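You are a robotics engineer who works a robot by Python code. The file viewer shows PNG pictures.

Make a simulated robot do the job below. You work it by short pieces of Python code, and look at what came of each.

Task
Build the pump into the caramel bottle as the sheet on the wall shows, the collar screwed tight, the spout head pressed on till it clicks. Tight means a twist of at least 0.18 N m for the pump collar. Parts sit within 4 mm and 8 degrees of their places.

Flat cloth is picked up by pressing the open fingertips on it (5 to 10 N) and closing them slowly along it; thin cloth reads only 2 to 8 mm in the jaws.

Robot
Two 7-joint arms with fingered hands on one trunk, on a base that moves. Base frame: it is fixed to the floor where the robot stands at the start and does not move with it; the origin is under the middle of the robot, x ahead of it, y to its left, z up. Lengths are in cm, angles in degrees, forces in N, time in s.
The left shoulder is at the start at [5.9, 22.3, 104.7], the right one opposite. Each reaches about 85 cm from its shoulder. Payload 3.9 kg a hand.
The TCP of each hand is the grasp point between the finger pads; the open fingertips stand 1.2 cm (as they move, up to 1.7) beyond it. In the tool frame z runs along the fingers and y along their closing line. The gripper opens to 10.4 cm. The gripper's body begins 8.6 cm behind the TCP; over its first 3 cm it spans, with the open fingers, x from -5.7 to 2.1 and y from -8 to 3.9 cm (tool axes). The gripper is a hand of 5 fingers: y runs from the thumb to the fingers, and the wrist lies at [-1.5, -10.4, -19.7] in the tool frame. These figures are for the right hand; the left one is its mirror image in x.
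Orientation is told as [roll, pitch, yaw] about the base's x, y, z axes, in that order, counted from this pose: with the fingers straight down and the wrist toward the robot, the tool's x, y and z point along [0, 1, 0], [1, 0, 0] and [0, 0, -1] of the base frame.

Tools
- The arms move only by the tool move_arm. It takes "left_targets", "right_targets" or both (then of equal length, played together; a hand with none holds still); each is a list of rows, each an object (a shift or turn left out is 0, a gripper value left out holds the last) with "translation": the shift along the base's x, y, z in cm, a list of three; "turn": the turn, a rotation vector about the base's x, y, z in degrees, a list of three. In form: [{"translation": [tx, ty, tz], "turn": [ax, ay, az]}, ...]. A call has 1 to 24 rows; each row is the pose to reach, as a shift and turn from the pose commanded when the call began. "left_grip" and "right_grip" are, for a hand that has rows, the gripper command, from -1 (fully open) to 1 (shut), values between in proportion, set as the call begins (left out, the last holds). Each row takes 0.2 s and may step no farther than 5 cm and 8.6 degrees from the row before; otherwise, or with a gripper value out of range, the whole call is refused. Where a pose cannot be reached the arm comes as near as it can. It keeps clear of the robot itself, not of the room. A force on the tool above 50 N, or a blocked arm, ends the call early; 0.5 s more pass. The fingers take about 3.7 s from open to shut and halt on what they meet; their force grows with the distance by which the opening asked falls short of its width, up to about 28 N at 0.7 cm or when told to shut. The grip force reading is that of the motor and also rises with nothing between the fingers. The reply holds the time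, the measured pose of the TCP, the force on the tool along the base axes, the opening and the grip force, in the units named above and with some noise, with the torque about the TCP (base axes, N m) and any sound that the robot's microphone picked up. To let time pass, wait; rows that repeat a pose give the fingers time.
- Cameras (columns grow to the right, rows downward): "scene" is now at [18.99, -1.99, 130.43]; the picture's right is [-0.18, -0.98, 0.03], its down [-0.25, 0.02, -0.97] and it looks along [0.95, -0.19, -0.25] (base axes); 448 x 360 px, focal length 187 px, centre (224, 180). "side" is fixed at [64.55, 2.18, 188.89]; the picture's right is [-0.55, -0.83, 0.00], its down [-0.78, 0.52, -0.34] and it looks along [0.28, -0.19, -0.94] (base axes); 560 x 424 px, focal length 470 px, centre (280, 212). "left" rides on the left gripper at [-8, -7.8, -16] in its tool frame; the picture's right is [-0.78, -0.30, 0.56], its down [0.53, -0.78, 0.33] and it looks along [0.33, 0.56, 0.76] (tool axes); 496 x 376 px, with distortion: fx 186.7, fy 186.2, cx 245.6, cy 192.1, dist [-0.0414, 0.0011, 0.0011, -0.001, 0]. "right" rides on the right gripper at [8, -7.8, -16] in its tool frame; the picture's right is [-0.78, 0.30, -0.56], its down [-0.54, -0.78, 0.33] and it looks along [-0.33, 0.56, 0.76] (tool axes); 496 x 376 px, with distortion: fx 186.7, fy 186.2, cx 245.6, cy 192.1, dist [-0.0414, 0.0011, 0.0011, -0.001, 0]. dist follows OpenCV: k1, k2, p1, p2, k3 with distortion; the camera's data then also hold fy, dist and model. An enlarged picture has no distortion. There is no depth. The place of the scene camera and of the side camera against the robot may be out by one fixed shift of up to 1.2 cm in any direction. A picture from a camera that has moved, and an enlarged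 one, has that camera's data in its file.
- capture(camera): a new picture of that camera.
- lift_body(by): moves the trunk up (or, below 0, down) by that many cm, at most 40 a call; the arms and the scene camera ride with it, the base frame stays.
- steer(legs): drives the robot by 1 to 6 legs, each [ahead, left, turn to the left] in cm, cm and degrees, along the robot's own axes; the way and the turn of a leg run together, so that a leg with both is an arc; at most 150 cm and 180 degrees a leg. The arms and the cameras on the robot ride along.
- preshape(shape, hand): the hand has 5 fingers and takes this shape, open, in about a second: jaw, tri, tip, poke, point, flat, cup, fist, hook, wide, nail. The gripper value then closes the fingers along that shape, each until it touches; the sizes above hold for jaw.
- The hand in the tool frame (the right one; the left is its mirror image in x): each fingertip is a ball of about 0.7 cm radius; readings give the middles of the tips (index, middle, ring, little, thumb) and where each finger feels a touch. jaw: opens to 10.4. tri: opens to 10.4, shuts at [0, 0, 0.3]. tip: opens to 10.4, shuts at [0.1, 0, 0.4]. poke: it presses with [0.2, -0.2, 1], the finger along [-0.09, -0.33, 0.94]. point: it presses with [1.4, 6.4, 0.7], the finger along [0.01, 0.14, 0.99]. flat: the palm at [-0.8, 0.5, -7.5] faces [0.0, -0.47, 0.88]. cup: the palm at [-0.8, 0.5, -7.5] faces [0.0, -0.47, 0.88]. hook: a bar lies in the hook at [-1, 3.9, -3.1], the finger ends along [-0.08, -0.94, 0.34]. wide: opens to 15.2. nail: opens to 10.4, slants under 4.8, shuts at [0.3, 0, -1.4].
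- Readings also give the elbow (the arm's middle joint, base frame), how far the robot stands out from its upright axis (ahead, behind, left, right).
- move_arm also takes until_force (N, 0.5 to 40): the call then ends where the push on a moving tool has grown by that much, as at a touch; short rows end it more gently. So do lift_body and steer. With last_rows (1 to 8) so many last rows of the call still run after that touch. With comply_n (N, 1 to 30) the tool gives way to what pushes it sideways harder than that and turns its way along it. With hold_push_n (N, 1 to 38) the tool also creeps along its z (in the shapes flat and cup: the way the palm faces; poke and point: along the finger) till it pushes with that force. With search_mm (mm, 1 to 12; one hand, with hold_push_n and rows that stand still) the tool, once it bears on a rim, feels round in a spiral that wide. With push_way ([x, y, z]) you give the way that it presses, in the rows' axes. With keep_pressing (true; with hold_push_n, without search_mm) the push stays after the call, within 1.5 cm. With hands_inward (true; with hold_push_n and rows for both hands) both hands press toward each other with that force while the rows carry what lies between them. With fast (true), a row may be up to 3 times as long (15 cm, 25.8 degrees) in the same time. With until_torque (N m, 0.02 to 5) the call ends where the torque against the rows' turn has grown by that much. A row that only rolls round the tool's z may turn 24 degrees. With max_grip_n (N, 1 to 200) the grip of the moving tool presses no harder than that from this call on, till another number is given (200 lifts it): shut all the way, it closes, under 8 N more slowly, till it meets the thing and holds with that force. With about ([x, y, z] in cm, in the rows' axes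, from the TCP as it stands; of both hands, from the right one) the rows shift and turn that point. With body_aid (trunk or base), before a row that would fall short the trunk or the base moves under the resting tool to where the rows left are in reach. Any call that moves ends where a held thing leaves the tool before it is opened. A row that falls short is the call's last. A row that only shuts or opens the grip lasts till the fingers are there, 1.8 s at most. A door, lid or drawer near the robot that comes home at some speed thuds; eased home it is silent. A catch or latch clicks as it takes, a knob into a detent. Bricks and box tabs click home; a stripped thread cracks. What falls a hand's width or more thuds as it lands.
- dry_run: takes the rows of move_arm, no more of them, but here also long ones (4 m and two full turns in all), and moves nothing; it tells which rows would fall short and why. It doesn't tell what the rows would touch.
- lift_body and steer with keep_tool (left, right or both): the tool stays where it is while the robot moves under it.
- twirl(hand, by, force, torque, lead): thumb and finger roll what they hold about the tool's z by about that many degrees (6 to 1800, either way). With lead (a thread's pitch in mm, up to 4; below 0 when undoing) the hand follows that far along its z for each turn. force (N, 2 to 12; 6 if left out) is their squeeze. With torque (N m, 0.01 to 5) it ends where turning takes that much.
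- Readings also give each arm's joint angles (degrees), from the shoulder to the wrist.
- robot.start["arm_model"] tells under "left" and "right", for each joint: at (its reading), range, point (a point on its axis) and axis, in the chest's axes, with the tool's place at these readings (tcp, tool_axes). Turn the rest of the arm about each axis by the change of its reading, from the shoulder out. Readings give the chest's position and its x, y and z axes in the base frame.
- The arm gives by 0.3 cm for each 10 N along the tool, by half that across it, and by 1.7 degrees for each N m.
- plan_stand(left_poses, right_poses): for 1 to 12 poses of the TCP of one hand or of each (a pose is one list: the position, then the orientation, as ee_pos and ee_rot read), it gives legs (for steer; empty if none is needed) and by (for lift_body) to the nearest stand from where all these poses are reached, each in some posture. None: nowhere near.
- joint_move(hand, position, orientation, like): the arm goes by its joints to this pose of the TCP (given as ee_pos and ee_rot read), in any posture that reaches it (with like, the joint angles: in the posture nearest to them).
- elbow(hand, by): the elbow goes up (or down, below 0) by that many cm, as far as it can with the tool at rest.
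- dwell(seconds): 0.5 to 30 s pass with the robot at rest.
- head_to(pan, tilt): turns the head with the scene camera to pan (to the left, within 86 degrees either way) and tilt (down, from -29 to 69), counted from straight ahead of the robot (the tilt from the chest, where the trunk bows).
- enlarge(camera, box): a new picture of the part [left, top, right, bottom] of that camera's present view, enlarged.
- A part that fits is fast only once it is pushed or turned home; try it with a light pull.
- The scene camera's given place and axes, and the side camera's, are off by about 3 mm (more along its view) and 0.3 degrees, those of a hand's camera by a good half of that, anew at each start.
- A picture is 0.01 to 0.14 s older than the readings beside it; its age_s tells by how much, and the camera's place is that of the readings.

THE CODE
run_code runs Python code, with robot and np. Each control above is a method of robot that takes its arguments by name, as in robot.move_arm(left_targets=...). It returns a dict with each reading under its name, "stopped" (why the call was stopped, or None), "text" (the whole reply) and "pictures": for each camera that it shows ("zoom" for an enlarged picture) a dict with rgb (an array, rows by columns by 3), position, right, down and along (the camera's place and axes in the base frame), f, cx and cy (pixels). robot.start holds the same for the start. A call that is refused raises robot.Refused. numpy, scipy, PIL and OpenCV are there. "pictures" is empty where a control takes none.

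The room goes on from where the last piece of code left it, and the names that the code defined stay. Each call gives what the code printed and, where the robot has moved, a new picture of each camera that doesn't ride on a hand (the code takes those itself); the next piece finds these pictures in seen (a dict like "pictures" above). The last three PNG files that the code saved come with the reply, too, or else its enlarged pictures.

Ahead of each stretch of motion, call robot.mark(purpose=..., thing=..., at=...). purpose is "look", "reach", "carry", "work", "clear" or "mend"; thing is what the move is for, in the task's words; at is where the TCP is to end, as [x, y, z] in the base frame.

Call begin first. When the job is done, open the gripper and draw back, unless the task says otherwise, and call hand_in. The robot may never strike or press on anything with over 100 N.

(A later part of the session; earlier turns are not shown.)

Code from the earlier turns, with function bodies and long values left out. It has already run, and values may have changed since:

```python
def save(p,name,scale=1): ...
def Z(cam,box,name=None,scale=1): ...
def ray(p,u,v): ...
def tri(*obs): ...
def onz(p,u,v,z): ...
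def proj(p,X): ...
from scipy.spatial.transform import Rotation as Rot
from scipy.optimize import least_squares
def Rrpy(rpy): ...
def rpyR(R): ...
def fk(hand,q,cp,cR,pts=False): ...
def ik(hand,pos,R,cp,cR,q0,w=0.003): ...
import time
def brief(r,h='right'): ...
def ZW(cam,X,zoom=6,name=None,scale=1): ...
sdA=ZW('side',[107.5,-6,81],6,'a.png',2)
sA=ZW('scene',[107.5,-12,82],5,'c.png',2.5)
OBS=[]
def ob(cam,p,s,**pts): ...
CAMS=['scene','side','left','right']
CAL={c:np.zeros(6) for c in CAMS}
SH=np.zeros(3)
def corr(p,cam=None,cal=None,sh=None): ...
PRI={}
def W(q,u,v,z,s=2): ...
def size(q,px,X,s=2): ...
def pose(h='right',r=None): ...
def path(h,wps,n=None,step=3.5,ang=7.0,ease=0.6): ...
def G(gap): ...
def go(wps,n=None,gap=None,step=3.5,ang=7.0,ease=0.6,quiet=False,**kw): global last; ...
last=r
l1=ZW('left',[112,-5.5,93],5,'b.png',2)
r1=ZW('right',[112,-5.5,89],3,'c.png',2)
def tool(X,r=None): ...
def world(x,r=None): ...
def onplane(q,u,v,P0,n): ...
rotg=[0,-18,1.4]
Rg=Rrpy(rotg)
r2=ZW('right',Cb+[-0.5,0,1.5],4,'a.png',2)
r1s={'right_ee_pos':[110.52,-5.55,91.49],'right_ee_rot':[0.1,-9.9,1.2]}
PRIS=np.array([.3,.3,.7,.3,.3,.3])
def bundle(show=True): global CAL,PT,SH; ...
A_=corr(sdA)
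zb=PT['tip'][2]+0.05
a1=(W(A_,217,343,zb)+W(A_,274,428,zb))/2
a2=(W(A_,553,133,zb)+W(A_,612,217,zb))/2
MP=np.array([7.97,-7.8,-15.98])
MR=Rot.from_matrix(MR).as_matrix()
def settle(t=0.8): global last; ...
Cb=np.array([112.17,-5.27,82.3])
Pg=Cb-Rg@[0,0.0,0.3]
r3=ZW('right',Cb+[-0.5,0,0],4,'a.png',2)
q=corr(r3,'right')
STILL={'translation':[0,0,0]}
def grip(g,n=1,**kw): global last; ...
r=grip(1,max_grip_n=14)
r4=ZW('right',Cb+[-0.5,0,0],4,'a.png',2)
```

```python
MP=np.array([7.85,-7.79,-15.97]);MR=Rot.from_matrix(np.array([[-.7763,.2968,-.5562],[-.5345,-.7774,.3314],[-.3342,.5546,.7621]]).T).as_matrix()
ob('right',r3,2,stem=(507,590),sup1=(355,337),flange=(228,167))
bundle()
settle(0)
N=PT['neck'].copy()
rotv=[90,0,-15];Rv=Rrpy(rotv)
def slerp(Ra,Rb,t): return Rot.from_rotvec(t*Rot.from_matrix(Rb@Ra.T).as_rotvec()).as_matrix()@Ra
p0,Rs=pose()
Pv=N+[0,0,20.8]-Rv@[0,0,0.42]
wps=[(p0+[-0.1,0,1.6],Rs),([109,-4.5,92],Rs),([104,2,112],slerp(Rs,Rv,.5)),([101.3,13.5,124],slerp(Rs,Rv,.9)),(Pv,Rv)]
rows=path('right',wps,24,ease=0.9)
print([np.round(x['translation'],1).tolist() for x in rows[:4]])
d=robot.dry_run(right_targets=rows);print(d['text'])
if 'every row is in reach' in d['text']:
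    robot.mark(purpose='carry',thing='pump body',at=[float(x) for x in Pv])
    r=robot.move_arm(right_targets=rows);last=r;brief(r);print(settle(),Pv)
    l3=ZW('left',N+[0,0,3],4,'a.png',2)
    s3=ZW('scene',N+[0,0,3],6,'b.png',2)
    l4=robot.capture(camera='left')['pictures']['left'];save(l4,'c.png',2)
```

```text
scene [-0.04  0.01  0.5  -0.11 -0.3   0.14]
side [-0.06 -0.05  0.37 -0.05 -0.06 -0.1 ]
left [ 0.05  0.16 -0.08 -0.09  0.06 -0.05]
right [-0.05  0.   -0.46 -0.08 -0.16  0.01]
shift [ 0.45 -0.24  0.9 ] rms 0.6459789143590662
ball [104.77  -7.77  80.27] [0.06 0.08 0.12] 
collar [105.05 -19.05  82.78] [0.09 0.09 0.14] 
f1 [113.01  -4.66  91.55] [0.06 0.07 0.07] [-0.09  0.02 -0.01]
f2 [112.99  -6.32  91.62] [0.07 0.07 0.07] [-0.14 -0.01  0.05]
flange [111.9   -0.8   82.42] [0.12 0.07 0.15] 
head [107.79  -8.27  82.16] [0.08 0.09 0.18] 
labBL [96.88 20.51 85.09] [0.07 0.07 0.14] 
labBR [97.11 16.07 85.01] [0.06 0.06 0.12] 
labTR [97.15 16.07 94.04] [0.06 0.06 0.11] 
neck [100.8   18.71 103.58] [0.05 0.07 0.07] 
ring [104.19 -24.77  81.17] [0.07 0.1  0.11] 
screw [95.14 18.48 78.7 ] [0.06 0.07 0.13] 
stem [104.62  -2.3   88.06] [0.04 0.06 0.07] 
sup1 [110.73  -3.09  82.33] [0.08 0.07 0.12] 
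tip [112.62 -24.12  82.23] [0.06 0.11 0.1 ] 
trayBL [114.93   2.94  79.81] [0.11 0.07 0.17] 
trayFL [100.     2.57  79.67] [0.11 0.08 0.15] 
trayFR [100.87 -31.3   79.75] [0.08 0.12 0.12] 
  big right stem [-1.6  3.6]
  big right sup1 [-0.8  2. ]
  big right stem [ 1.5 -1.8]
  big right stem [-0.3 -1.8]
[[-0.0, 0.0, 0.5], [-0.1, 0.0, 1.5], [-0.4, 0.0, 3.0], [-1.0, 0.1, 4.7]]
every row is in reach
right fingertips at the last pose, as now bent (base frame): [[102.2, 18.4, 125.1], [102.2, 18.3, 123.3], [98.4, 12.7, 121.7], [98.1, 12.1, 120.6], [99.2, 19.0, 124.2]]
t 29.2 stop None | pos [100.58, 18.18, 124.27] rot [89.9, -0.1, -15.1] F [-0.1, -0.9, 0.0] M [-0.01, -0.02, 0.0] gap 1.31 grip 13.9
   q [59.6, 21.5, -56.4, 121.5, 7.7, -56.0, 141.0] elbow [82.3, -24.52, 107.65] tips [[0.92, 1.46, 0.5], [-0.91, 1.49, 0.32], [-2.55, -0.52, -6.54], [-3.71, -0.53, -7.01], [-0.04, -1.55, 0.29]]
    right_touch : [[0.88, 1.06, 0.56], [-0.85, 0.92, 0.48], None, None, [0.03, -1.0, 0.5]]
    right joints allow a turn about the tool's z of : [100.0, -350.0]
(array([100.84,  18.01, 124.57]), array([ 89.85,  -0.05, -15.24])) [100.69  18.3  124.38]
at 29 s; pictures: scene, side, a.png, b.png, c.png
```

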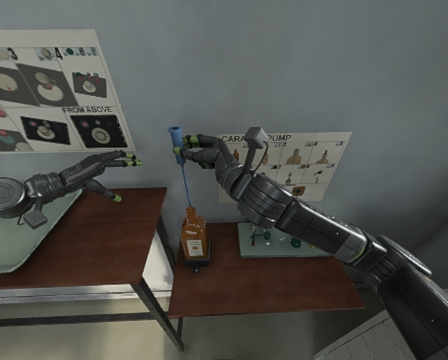

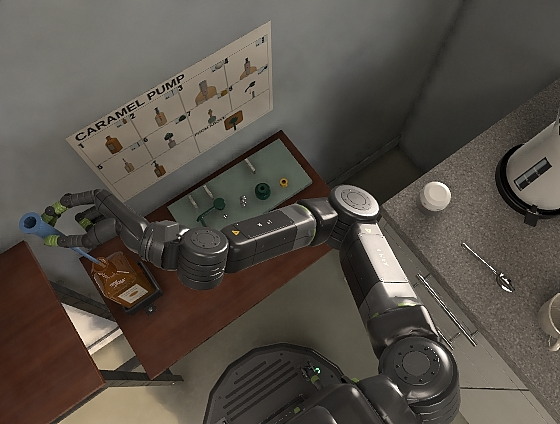

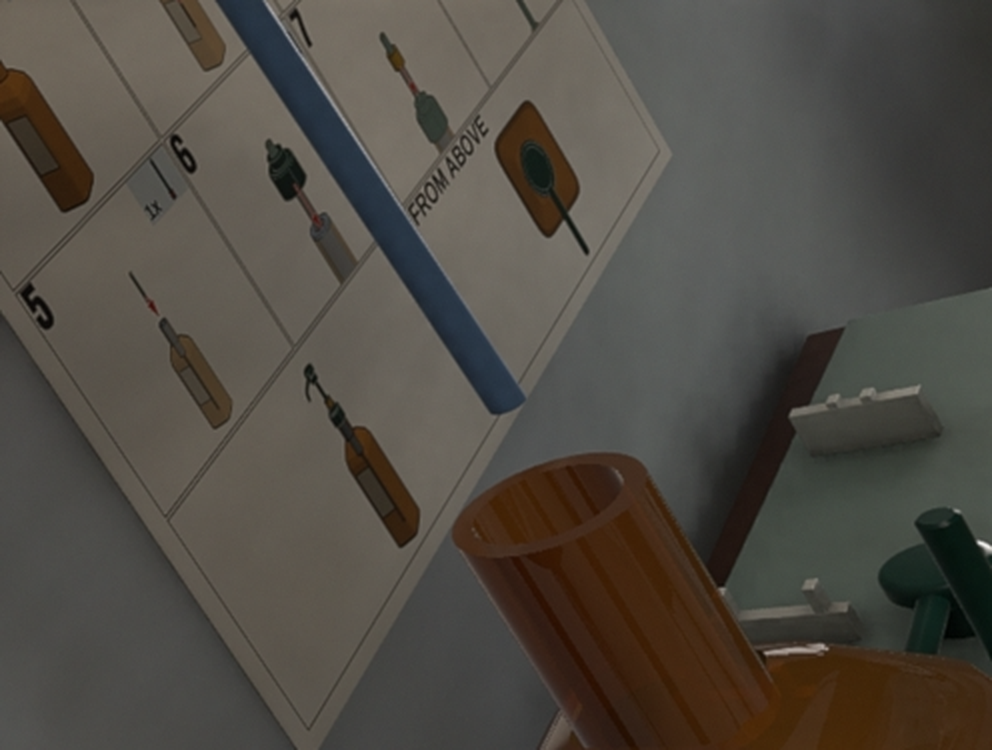

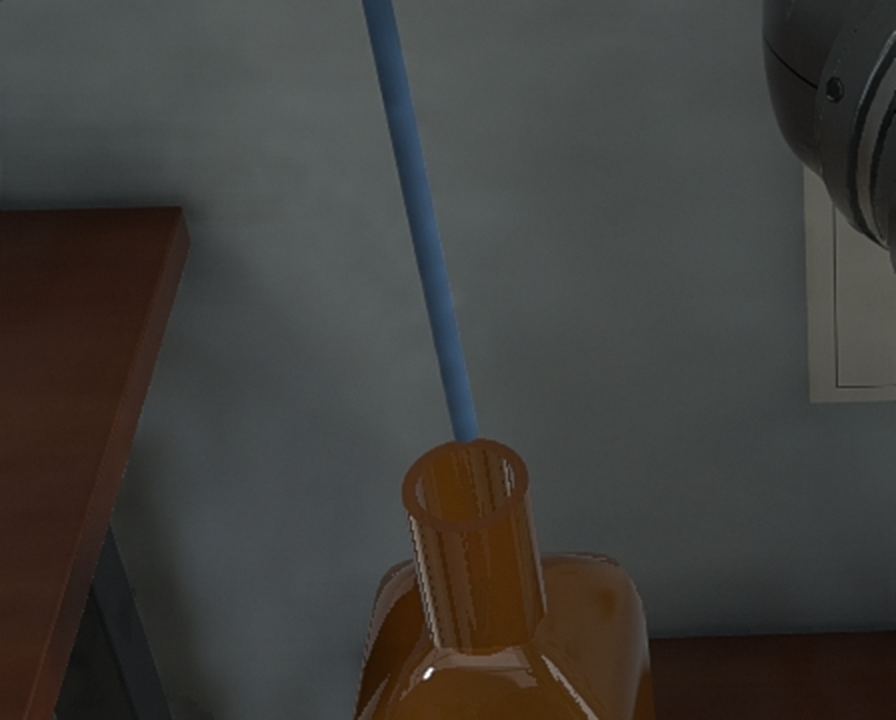

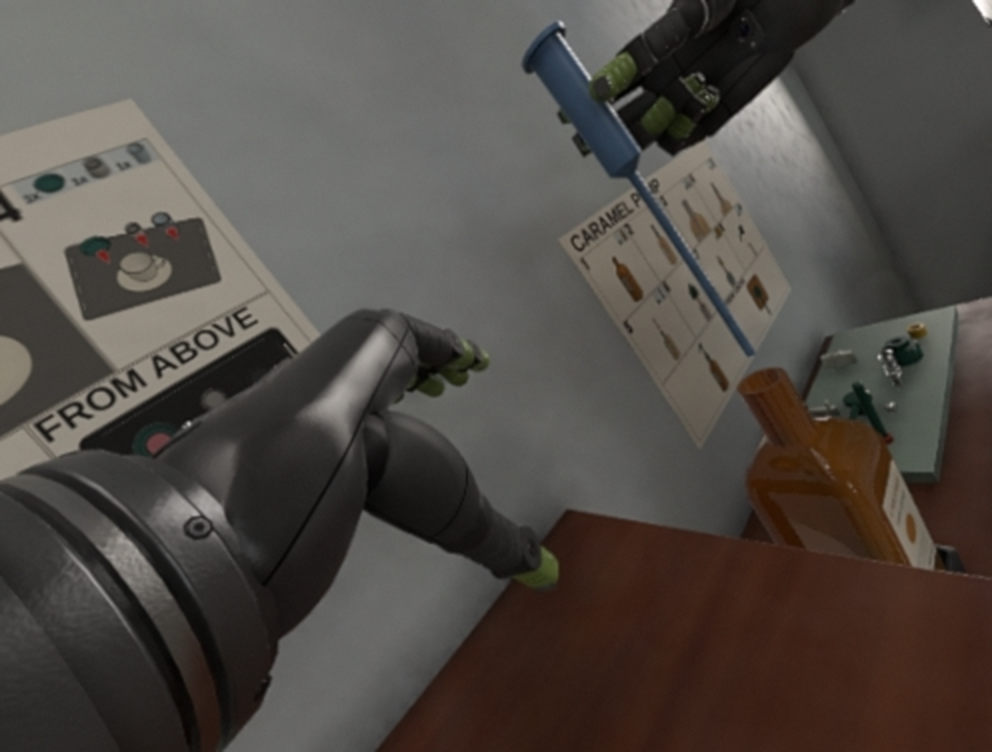

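```python
l5=ZW('left',N+[0,0,20.5],3.5,'a.png',2)
s5=ZW('scene',N+[0,0,21.5],6,'b.png',2)
r5=ZW('right',N+[0,0,21.5],3,'c.png',2)
L=corr(l3,'left');Sx=corr(s3,'scene')
print('neck',tri((L,549/2,504/2),(Sx,465/2,485/2)),'tip',tri((L,506/2,403/2),(Sx,466/2,436/2)))
print(l3['position'],s3['position'],sA['position'],s3['along'],sA['along'])
```

```text
neck (array([100.79,  18.7 , 103.59]), array([0.02, 0.02])) tip (array([100.62,  18.42, 105.6 ]), array([0.09, 0.09]))
[ 86.42  41.77 118.33] [ 62.61   8.61 144.34] [ 62.72   8.41 144.3 ] [ 0.78  0.   -0.62] [ 0.78  0.   -0.62]
at 29 s; pictures: a.png, b.png, c.png
```

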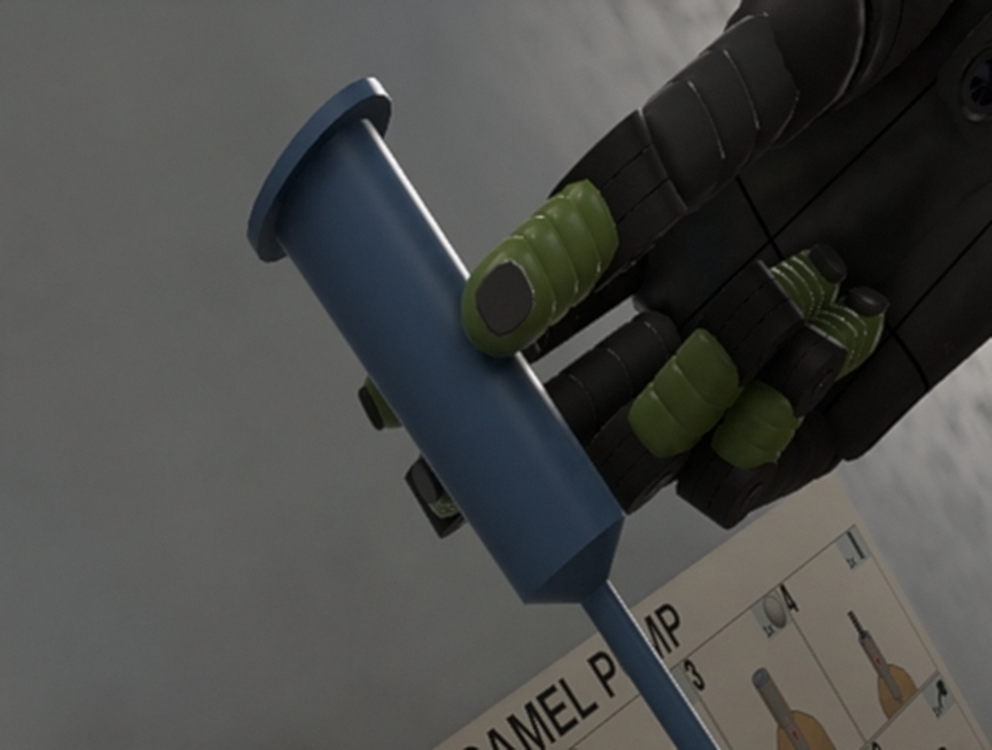

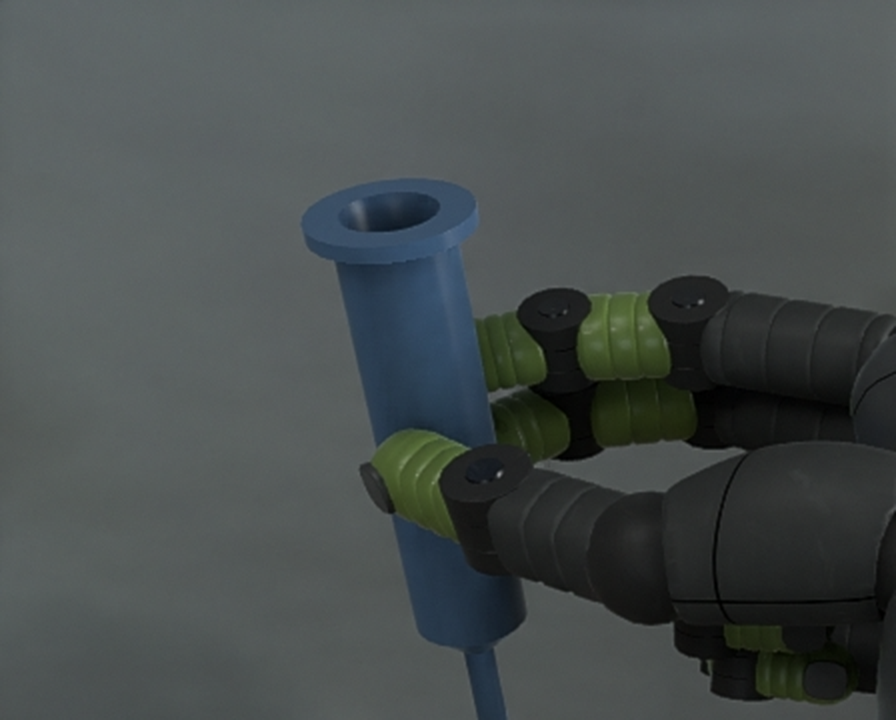

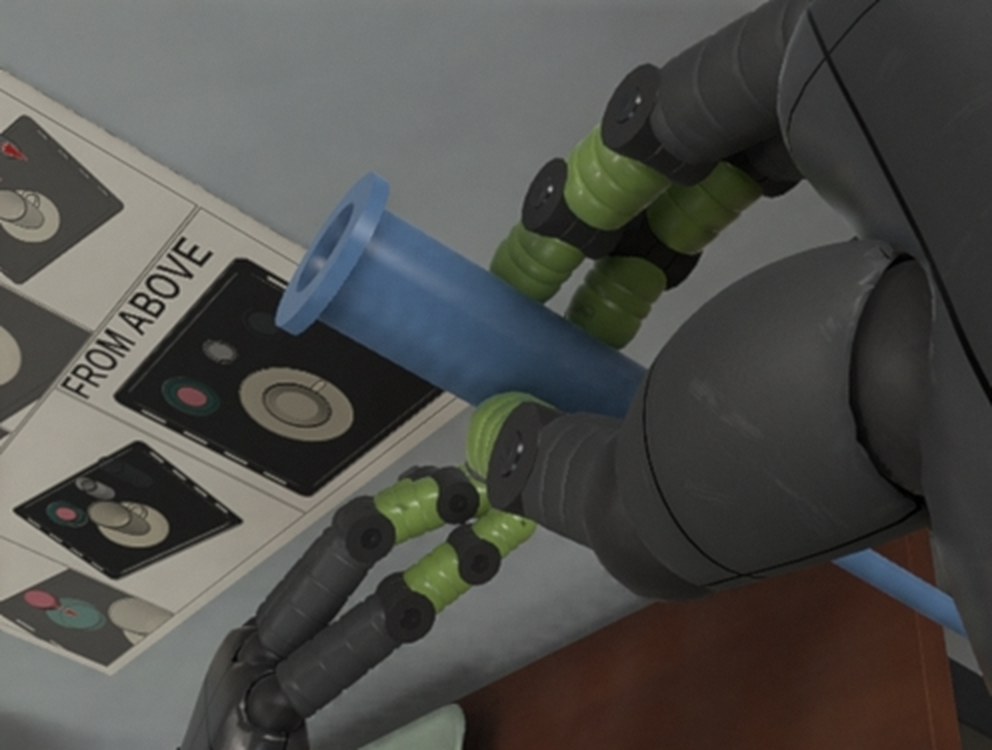

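```python
ob('left',l3,2,neck=(549,504),stem=(938,519));ob('scene',s3,2,neck=(465,485))
ob('scene',s5,2,flUp=(389,212),bbUp=(471,620));ob('right',r5,2,flUp=(331,248));ob('left',l5,2,flUp=(311,160),bbUp=(574,559))
bundle()
print(tool(PT['flUp']),tool(PT['bbUp']),settle(0))
N=PT['neck'].copy()
off=PT['bbUp']-pose()[0]
P1=N+[0,0,1.3]-off
print(P1)
robot.mark(purpose='carry',thing='pump body',at=[float(x) for x in P1-[0,0,3]])
r=go([(P1,rotv)],step=2.2,ease=0.9);print(settle(),P1)
l3=ZW('left',N+[0,0,1.5],6,'a.png',2)
s3=ZW('scene',N+[0,0,3],6,'b.png',2)
```

```text
scene [ 0.02  0.03  0.71 -0.26 -0.43  0.25]
side [-0.14 -0.05  0.76 -0.16 -0.09 -0.08]
left [ 0.23  0.08  0.17 -0.16  0.16 -0.04]
right [-0.04  0.11 -0.36 -0.05 -0.17  0.06]
shift [ 0.51 -0.47  1.02] rms 0.6367486279091148
ball [104.73  -7.82  80.24] [0.06 0.07 0.12] 
bbUp [100.85  18.67 120.34] [0.07 0.07 0.06] 
collar [105.01 -19.08  82.73] [0.09 0.09 0.14] 
f1 [112.95  -4.7   91.52] [0.07 0.06 0.07] [-0.15 -0.03 -0.04]
f2 [112.92  -6.36  91.59] [0.07 0.07 0.07] [-0.21 -0.04  0.02]
flUp [101.    18.83 128.78] [0.08 0.06 0.05] 
flange [111.88  -0.88  82.35] [0.11 0.06 0.15] 
head [107.76  -8.33  82.11] [0.08 0.09 0.18] 
labBL [96.87 20.37 85.13] [0.07 0.06 0.14] 
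labBR [97.1  15.95 85.06] [0.06 0.05 0.12] 
labTR [97.16 15.94 94.04] [0.06 0.05 0.11] 
neck [100.83  18.55 103.53] [0.05 0.05 0.07] 
ring [104.15 -24.78  81.12] [0.07 0.1  0.11] 
screw [95.13 18.35 78.76] [0.06 0.06 0.13] 
stem [104.61  -2.37  88.  ] [0.04 0.06 0.07] 
sup1 [110.71  -3.16  82.28] [0.08 0.07 0.12] 
tip [112.57 -24.13  82.16] [0.06 0.1  0.1 ] 
trayBL [114.88   2.86  79.78] [0.1  0.06 0.17] 
trayFL [99.98  2.49 79.67] [0.11 0.08 0.15] 
trayFR [100.83 -31.29  79.71] [0.08 0.12 0.12] 
  big right stem [-1.4  3.5]
  big right sup1 [-0.9  2.2]
  big right stem [ 1.5 -1.8]
  big right stem [ 0. -2.]
[ 4.21 -0.05  0.83] [-4.23 -0.16  0.65] (array([100.84,  18.01, 124.57]), array([ 89.85,  -0.05, -15.24]))
[100.81  17.89 109.07]
t 31.7 stop None | pos [100.51, 18.33, 108.82] rot [89.9, -0.1, -15.1] F [0.6, -0.5, -1.3] M [0.01, -0.02, -0.01] gap 1.3 grip 14.3
   q [37.4, 22.9, -59.9, 114.2, -16.7, -37.0, 146.6] elbow [73.88, -25.02, 98.63] tips [[0.92, 1.46, 0.5], [-0.91, 1.49, 0.32], [-2.55, -0.52, -6.54], [-3.71, -0.53, -7.01], [-0.04, -1.55, 0.29]]
    right_touch : [[0.9, 0.97, 0.6], [-0.89, 1.01, 0.56], None, None, [0.02, -1.06, 0.49]]
    right joints allow a turn about the tool's z of : [130.0, -50.0]
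(array([100.82,  18.11, 108.97]), array([ 89.9 ,  -0.05, -15.2 ])) [100.81  17.89 109.07]
at 32 s; pictures: scene, side, a.png, b.png
```

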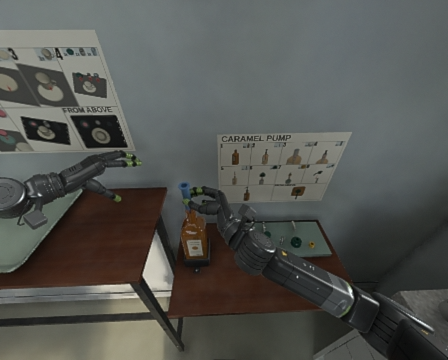

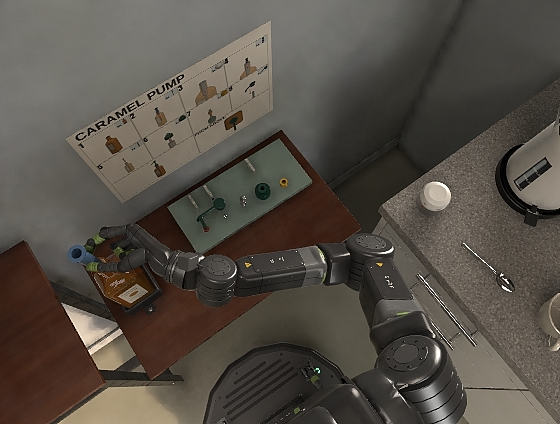

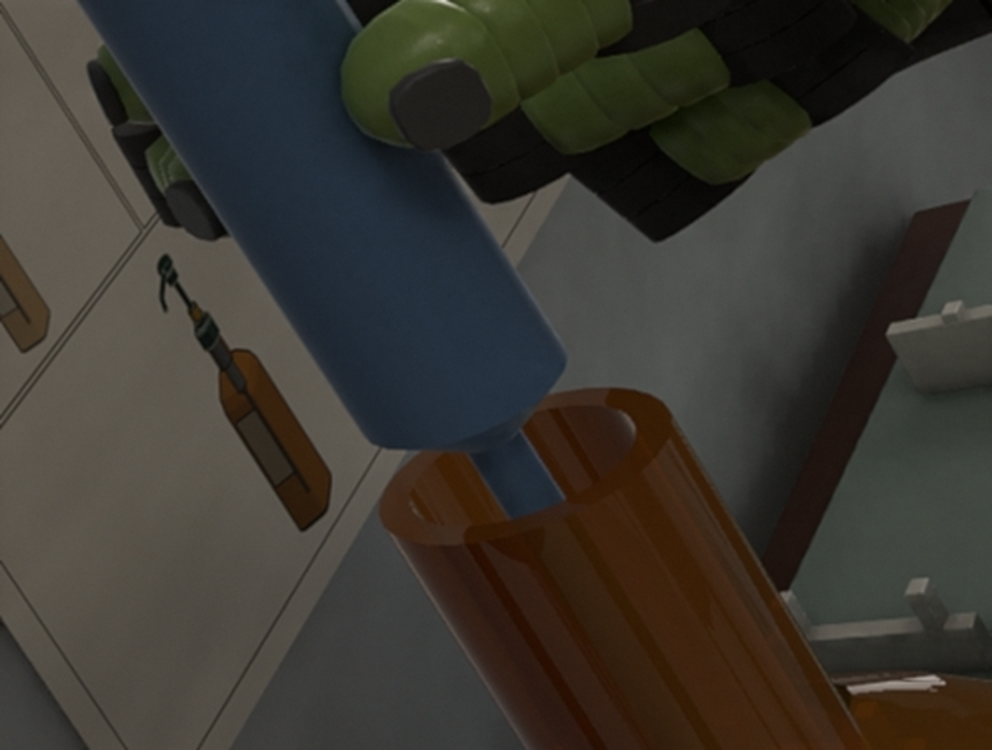

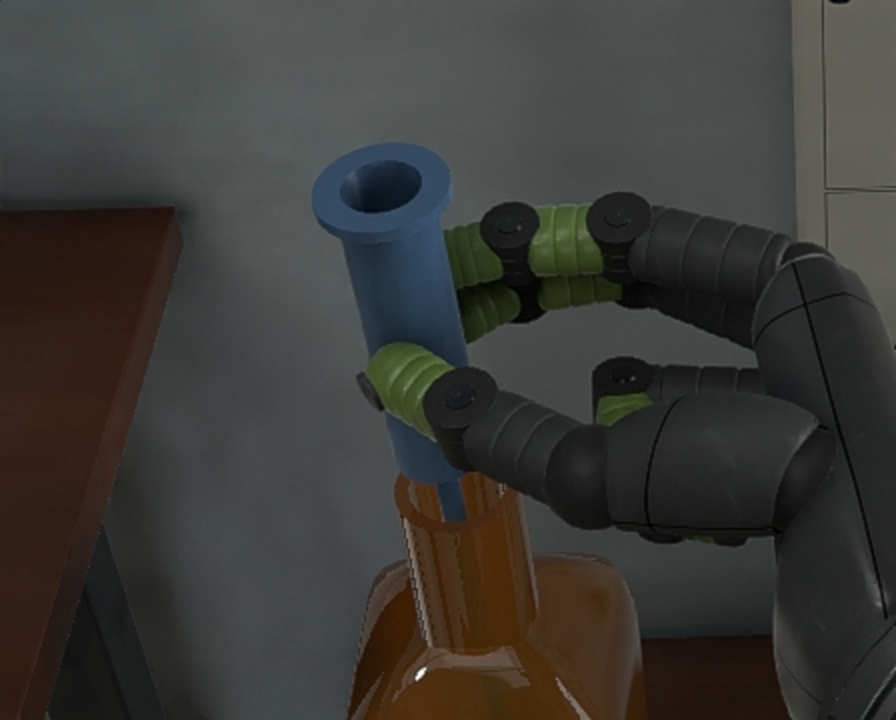

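```python
def axis(*views):
    # each view: (corrected pic, (u,v), (u,v)) in 2x pixels; gives a function z->xy
    ns=[];bs=[]
    for q,a_,b_ in views:
        o,d1=ray(q,a_[0]/2,a_[1]/2);o,d2=ray(q,b_[0]/2,b_[1]/2);n=np.cross(d1,d2);n/=np.linalg.norm(n);ns.append(n);bs.append(n@o)
    ns=np.array(ns);bs=np.array(bs)
    return lambda z: np.r_[np.linalg.lstsq(ns[:,:2],bs-ns[:,2]*z,rcond=None)[0],z]
L=corr(l3,'left');Sx=corr(s3,'scene')
Nn=tri((L,525/2,467/2),(Sx,457/2,485/2));print(Nn);Nn=Nn[0]
ax=axis((L,(468,401),(538,509)),(Sx,(381,185),(456,520)))
print(ax(Nn[2])-Nn,ax(Nn[2]+10)-Nn)
dxy=Nn-ax(Nn[2]+1.5);dxy[2]=0
p0=pose()[0];print(dxy)
r=go([(p0+dxy+[0,0,-0.6],None),(p0+dxy+[0,0,-3.3],None)],n=8,until_force=4);print(settle(0.3))
l3=ZW('left',N+[0,0,1.5],4,'a.png',2)
```

```text
(array([100.85,  18.55, 103.53]), array([0., 0.]))
[0.   0.22 0.  ] [-0.01  0.52 10.  ]
[-0.   -0.26  0.  ]
t 33.4 stop stopped in row 6 (right hand): the force on the tool changed by as much as was asked; the commanded pose now lies on the row's line, as far along as the tool got | pos [100.57, 18.07, 107.35] rot [89.9, -0.1, -15.1] F [-0.2, -0.5, 0.0] M [-0.01, -0.01, -0.05] gap 1.28 grip 14.0
   q [34.8, 22.9, -58.9, 113.1, -18.4, -34.7, 146.5] elbow [72.94, -24.99, 98.02] tips [[0.92, 1.46, 0.5], [-0.91, 1.49, 0.32], [-2.55, -0.52, -6.54], [-3.71, -0.53, -7.01], [-0.04, -1.55, 0.29]]
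    right_touch : [[0.9, 0.97, 0.6], [-0.9, 1.01, 0.51], None, None, [0.07, -1.01, 0.52]]
    right joints allow a turn about the tool's z of : [130.0, -60.0]
    stopped in row 6 (right hand) : the force on the tool changed by as much as was asked; the commanded pose now lies on the row's line, as far along as the tool got
(array([100.69,  17.75, 107.51]), array([ 89.89,  -0.06, -15.18]))
at 33 s; pictures: scene, side, a.png
```

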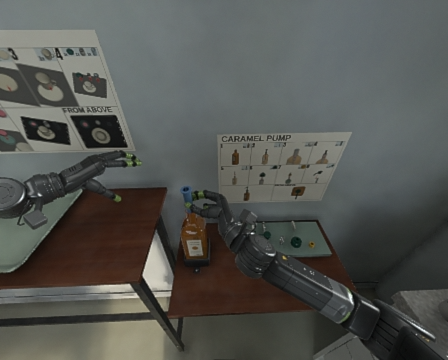

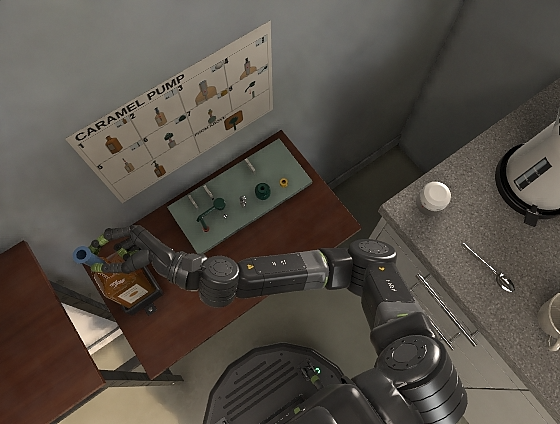

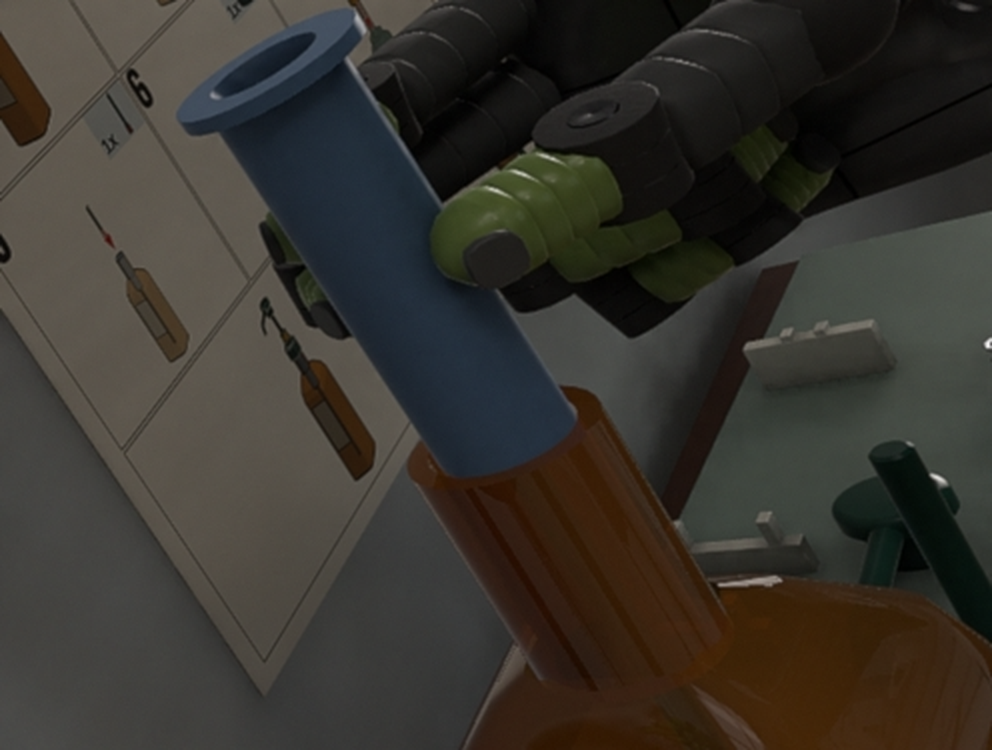

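```python
s3=ZW('scene',N+[0,0,3],6,'b.png',2)
d3=ZW('side',N+[0,0,3],6,'a.png',2)
l6=ZW('left',N+[0,0,0],6,'c.png',2)
print(2*proj(corr(l6,'left'),Nn),2*proj(corr(s3,'scene'),Nn),2*proj(corr(d3,'side'),Nn))
```

```text
[462.7  365.46] [457.17 483.84] [642.26 519.42]
at 33 s; pictures: b.png, a.png, c.png
```

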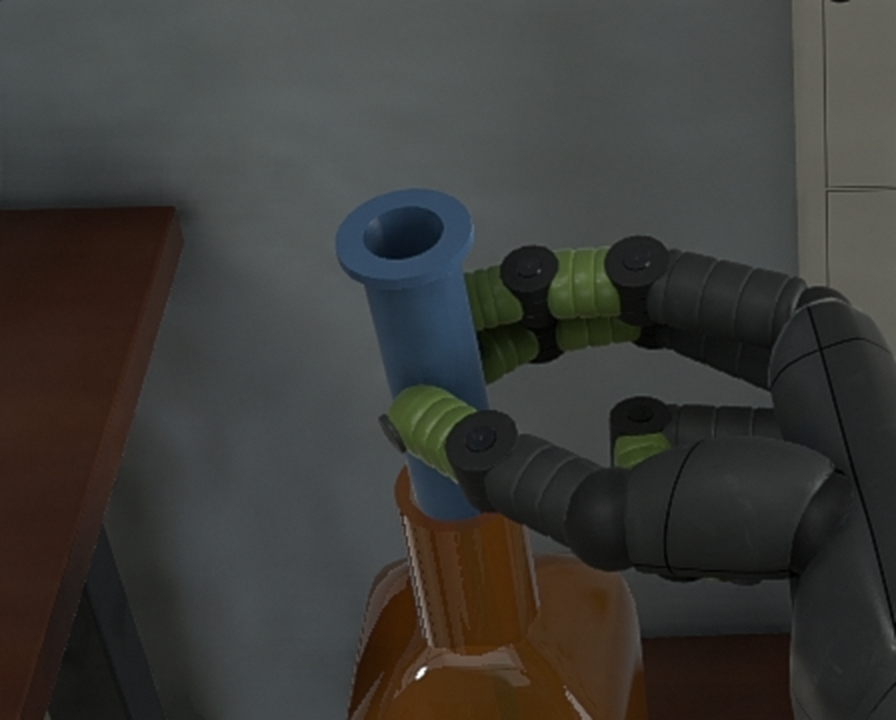

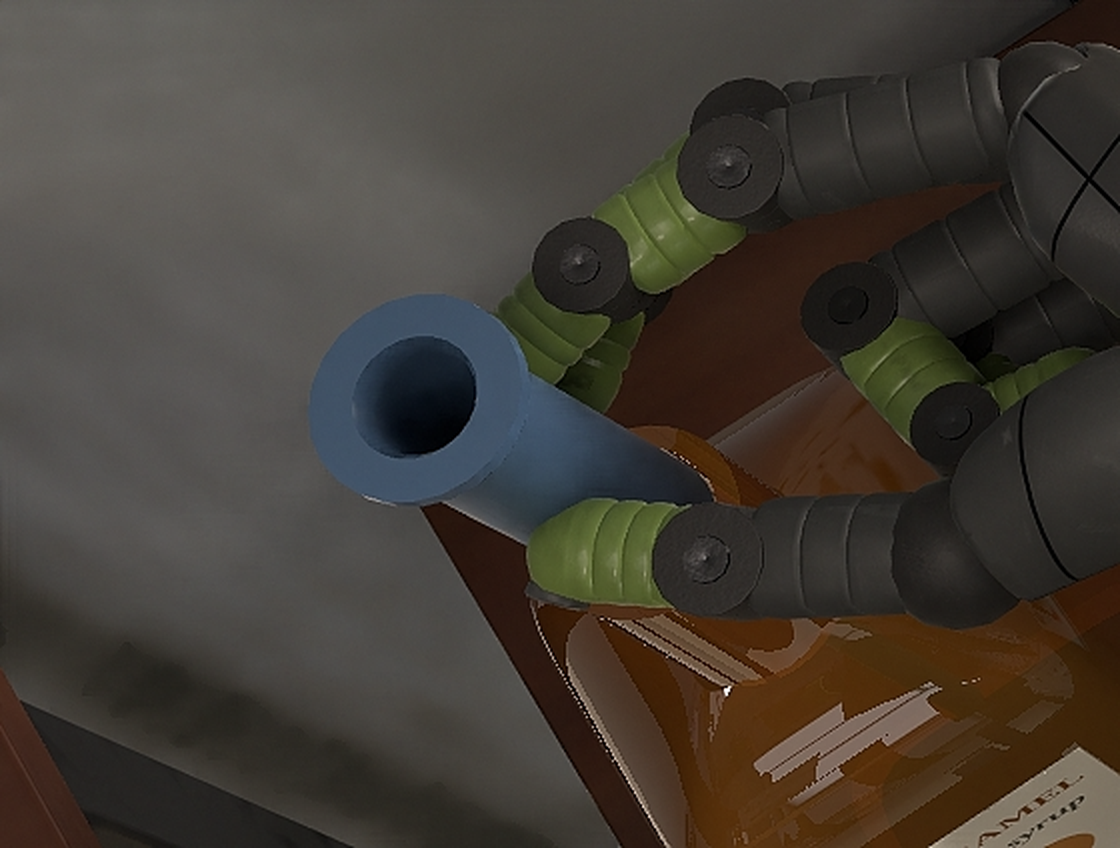

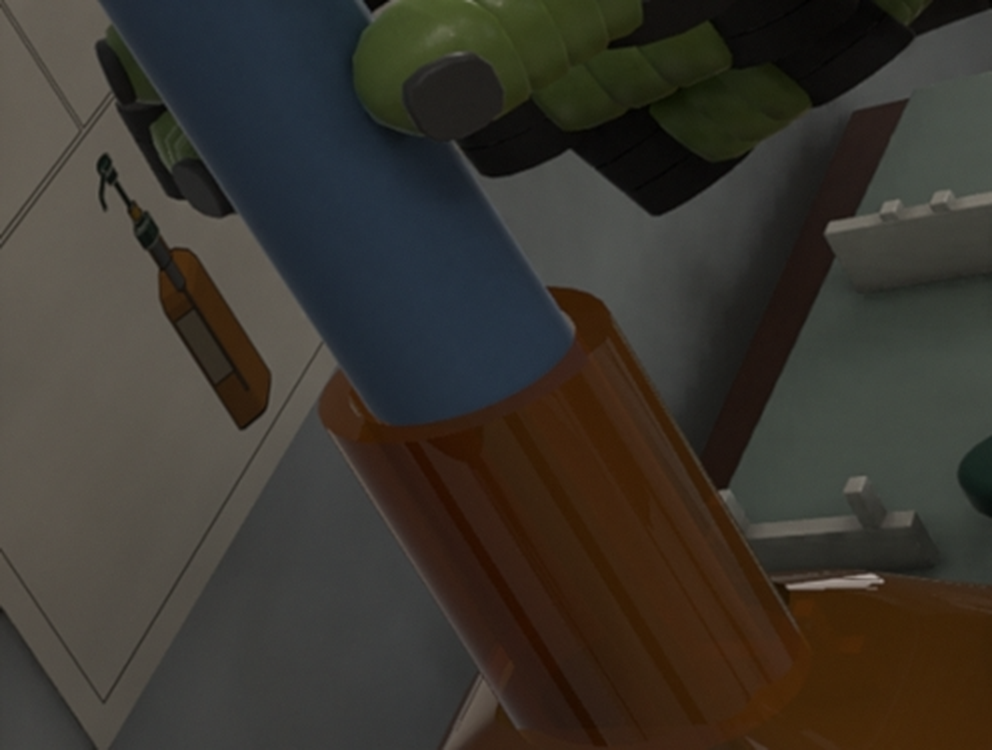

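```python
p0=pose()[0]
r=go([(p0+[0.08,0,-0.4],None),(p0+[0.08,0,-1.75],None)],n=5,until_force=6);print(settle(0.3))
l3=ZW('left',N+[0,0,1.5],4,'a.png',2)
```

```text
t 34.7 stop None | pos [100.63, 17.88, 105.75] rot [89.9, -0.2, -15.1] F [-0.3, 0.2, -0.2] M [-0.01, 0.01, -0.03] gap 1.28 grip 14.1
   q [32.3, 22.4, -58.0, 111.3, -20.8, -31.9, 146.8] elbow [71.98, -24.8, 97.26] tips [[0.92, 1.46, 0.5], [-0.91, 1.49, 0.32], [-2.55, -0.52, -6.54], [-3.71, -0.53, -7.01], [-0.04, -1.55, 0.29]]
    right_touch : [[0.84, 0.99, 0.63], [-0.96, 1.03, 0.47], None, None, [0.0, -1.02, 0.53]]
    right joints allow a turn about the tool's z of : [120.0, -50.0]
(array([100.77,  17.8 , 105.96]), array([ 89.89,  -0.1 , -15.06]))
at 35 s; pictures: scene, side, a.png
```

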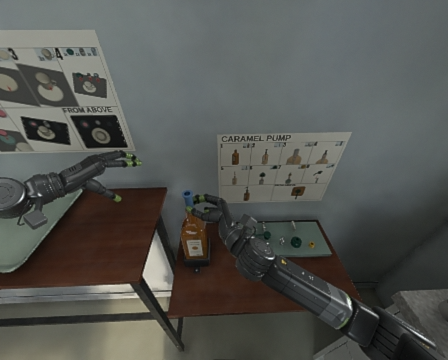

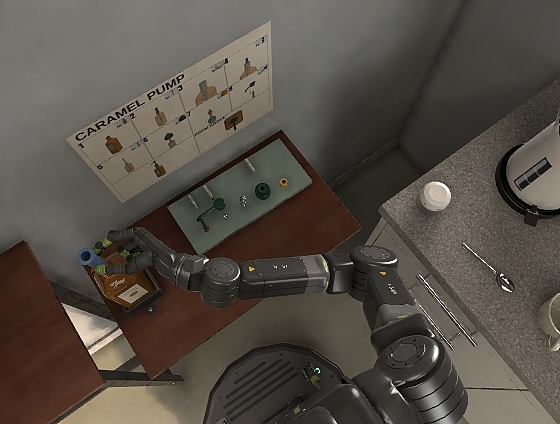

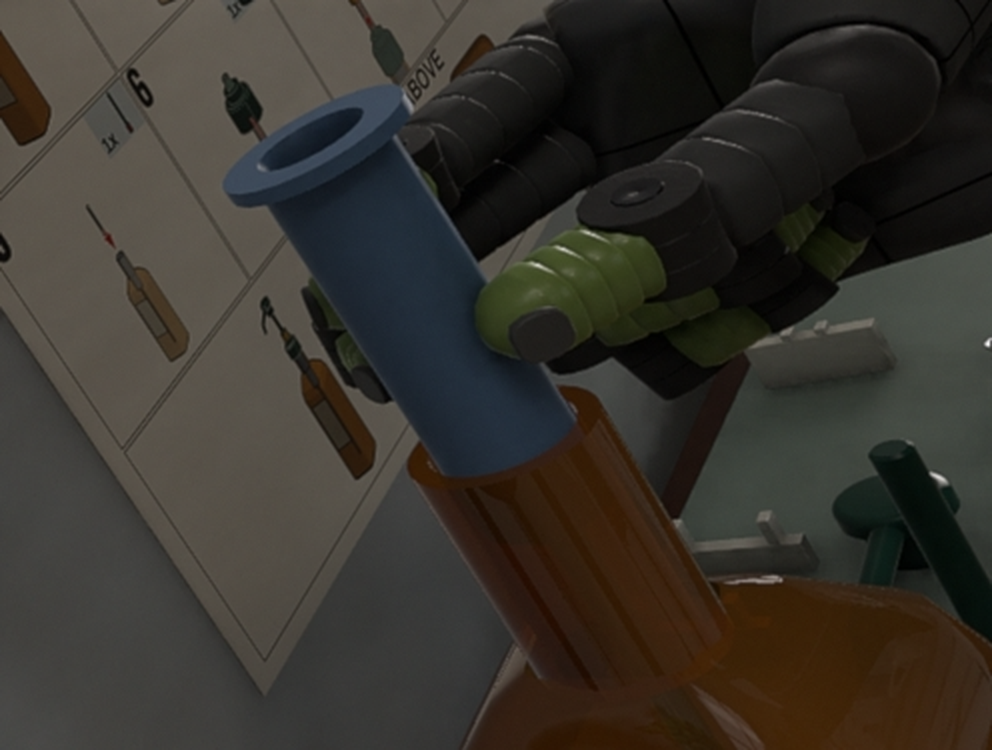

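```python
robot.mark(purpose='clear',thing='pump body',at=[float(x) for x in pose()[0]])
r=grip(G(3.8));print(settle(0.5))
l3=ZW('left',N+[0,0,1.0],5,'a.png',2)
s3=ZW('scene',N+[0,0,0],6,'b.png',2)
d3=ZW('side',N+[0,0,0],6,'c.png',2)
```

```text
t 36.5 stop None | pos [100.64, 17.89, 105.74] rot [89.9, -0.1, -15.1] F [-1.1, 0.7, 0.3] M [0.0, 0.05, -0.02] gap 3.95 grip 0.1
   q [32.4, 22.4, -58.0, 111.3, -20.8, -32.0, 146.8] elbow [71.98, -24.8, 97.26] tips [[0.89, 2.66, 0.43], [-0.83, 2.61, 0.37], [-2.45, -0.74, -5.61], [-3.67, -0.87, -6.3], [-0.01, -2.7, 0.29]]
    left_mean force : [-0.15, -0.16, 0.13]
    right_mean force : [-0.01, -0.13, -0.17]
    right joints allow a turn about the tool's z of : [120.0, -50.0]
(array([100.78,  17.8 , 105.96]), array([ 89.87,  -0.08, -15.09]))
at 36 s; pictures: scene, side, a.png, b.png, c.png
```

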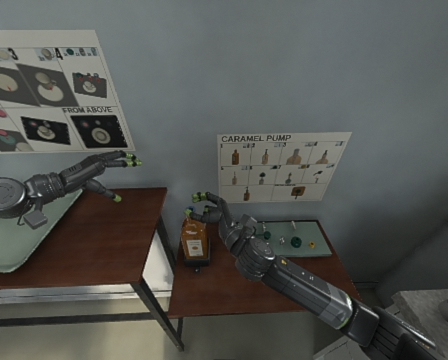

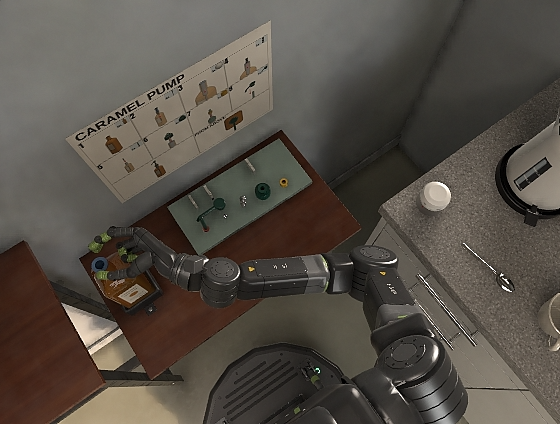

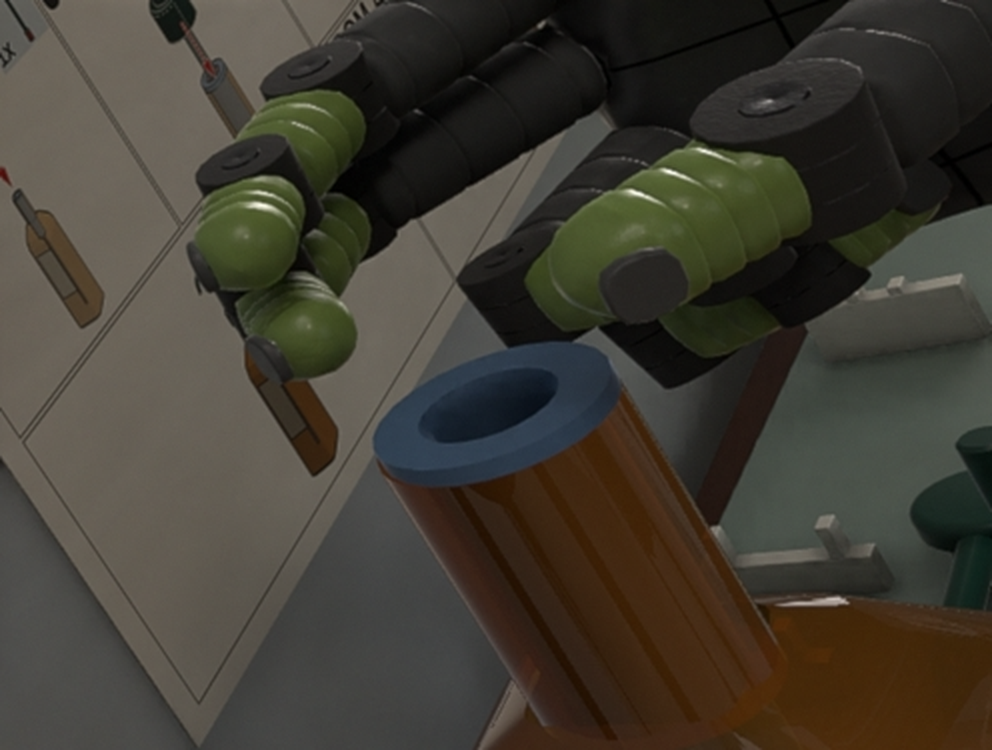

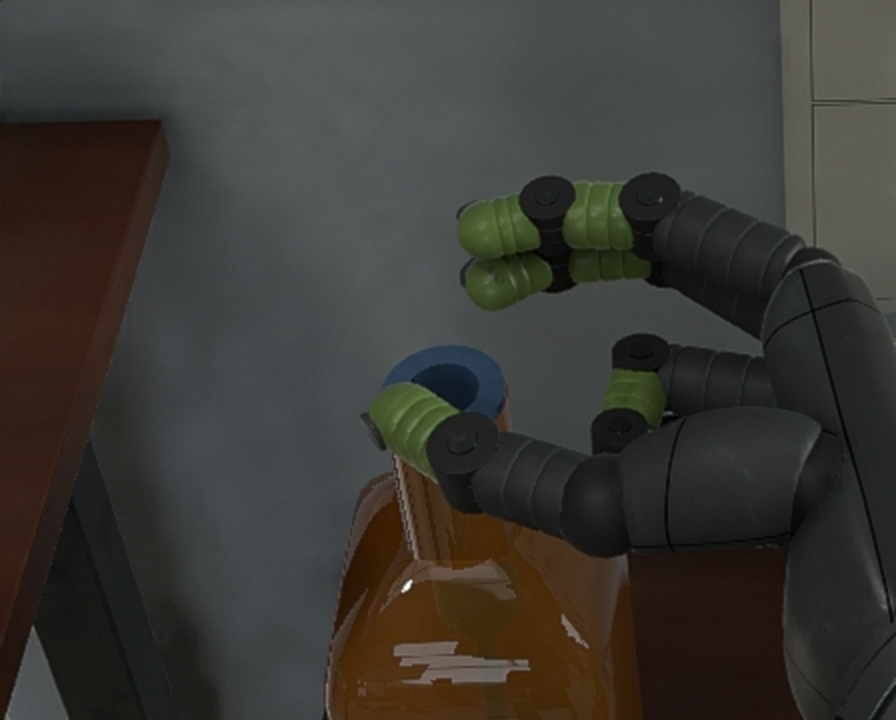

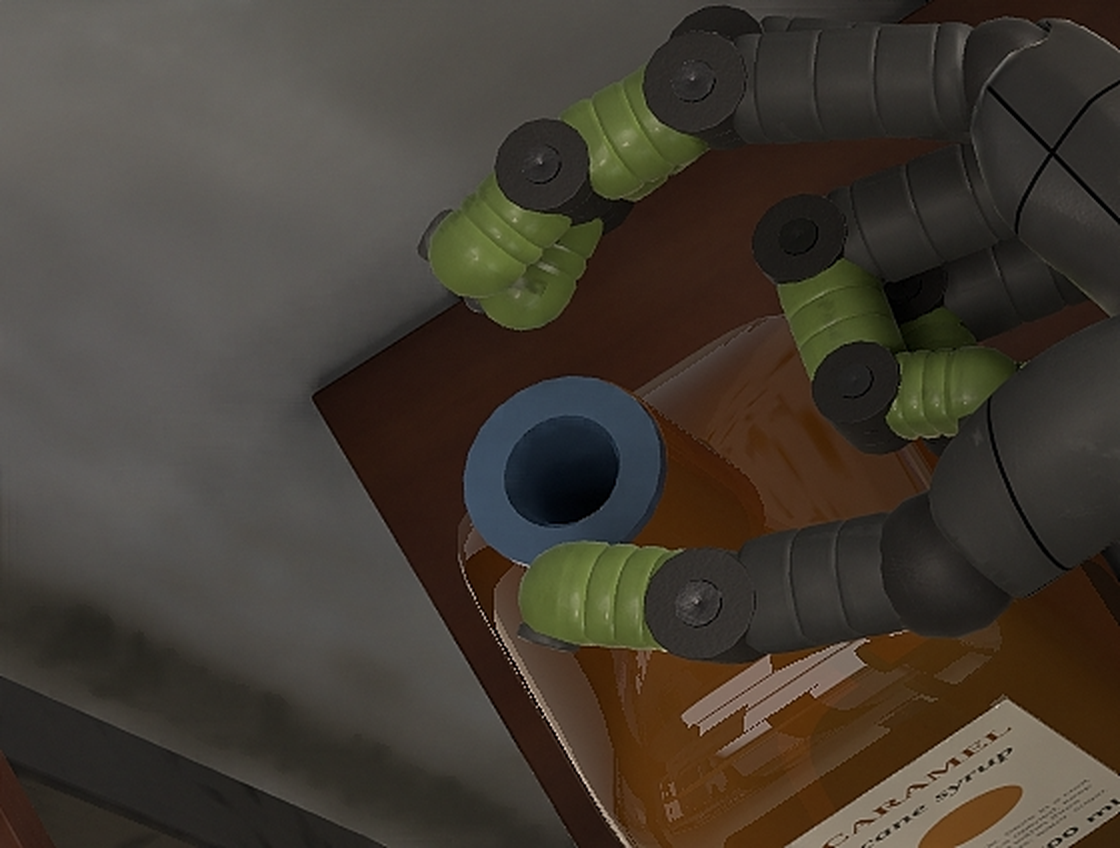

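```python
ob('left',l3,2,bore=(489,405));ob('side',d3,2,bore=(562,471));ob('scene',s3,2,bore=(445,389))
bundle(False);print(PT['bore'],PT['neck'])
p0,Rs=pose();rotp=[0,0,58];Rp=Rrpy(rotp)
P1=np.array([100.3,11.5,107.5])
robot.mark(purpose='clear',thing='pump body',at=[float(x) for x in P1])
r=go([(p0+[-0.4,-2,0.9],slerp(Rs,Rp,0.02)),(P1,slerp(Rs,Rp,0.2))],n=5)
Bc=PT['ball'].copy()
robot.mark(purpose='reach',thing='ball',at=[float(x) for x in Bc+[0,0,0.5]])
r=robot.preshape(shape='tip',hand='right');last=r;brief(r)
settle(0)
rows=path('right',[([102,0,102],slerp(Rs,Rp,0.65)),(Bc+[0,0,10.5],Rp)],17)
d=robot.dry_run(right_targets=rows);print(d['text'])
if 'every row is in reach' in d['text']:
    r=robot.move_arm(right_targets=rows,right_grip=G(2.2));last=r;brief(r);print(settle())
    r5=ZW('right',pose()[0]+[0,0,-1],3,'a.png',2)
    s5=ZW('scene',Bc+[0,0,8],6,'b.png',2.5)
    l5=ZW('left',Bc+[0,0,10],6,'c.png',2)
```

```text
[100.81  18.54 103.85] [100.82  18.54 103.53]
t 38.0 stop None | pos [100.07, 11.6, 107.13] rot [73.5, -9.6, -1.9] F [1.2, 0.4, 0.4] M [0.0, -0.02, 0.01] gap 3.95 grip 0.2
   q [55.2, 43.3, -73.2, 116.3, 0.7, -22.5, 135.9] elbow [75.71, -34.89, 108.88] tips [[0.89, 2.66, 0.43], [-0.83, 2.61, 0.37], [-2.51, -0.74, -5.5], [-3.69, -0.77, -6.25], [-0.01, -2.7, 0.29]]
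    right joints allow a turn about the tool's z of : [170.0, -360.0]
t 38.9 stop None | pos [100.05, 11.58, 107.12] rot [73.6, -9.6, -1.9] F [0.0, -0.1, -0.6] M [0.01, 0.02, 0.0] gap 10.4 grip 0.0
   q [55.1, 43.3, -73.1, 116.3, 0.7, -22.6, 136.0] elbow [75.71, -34.89, 108.88] tips [[0.18, 5.9, 0.17], [-0.96, -0.44, -4.62], [-2.51, -0.74, -5.5], [-3.69, -0.77, -6.25], [0.01, -5.92, 0.16]]
every row is in reach
right fingertips at the last pose, as now bent (base frame): [[107.9, -2.6, 90.4], [105.4, -8.5, 95.1], [106.6, -9.6, 96.1], [107.5, -10.3, 96.8], [101.7, -12.7, 90.4]]
t 42.9 stop None | pos [104.73, -7.66, 90.55] rot [0.0, 0.0, 57.8] F [-0.8, -0.5, 0.4] M [-0.03, 0.01, -0.01] gap 2.05 grip 0.1
   q [110.1, 32.4, -146.8, 90.1, -21.9, 14.8, 121.5] elbow [82.13, -30.44, 130.74] tips [[-0.05, 1.83, 0.37], [-0.85, -0.39, -4.73], [-2.51, -0.74, -5.5], [-3.65, -0.86, -6.22], [0.0, -1.86, 0.31]]
    right joints allow a turn about the tool's z of : [0.0, -330.0]
(array([104.68,  -7.65,  90.59]), array([ 0.02, -0.18, 57.69]))
at 43 s; pictures: scene, side, a.png, b.png, c.png
```

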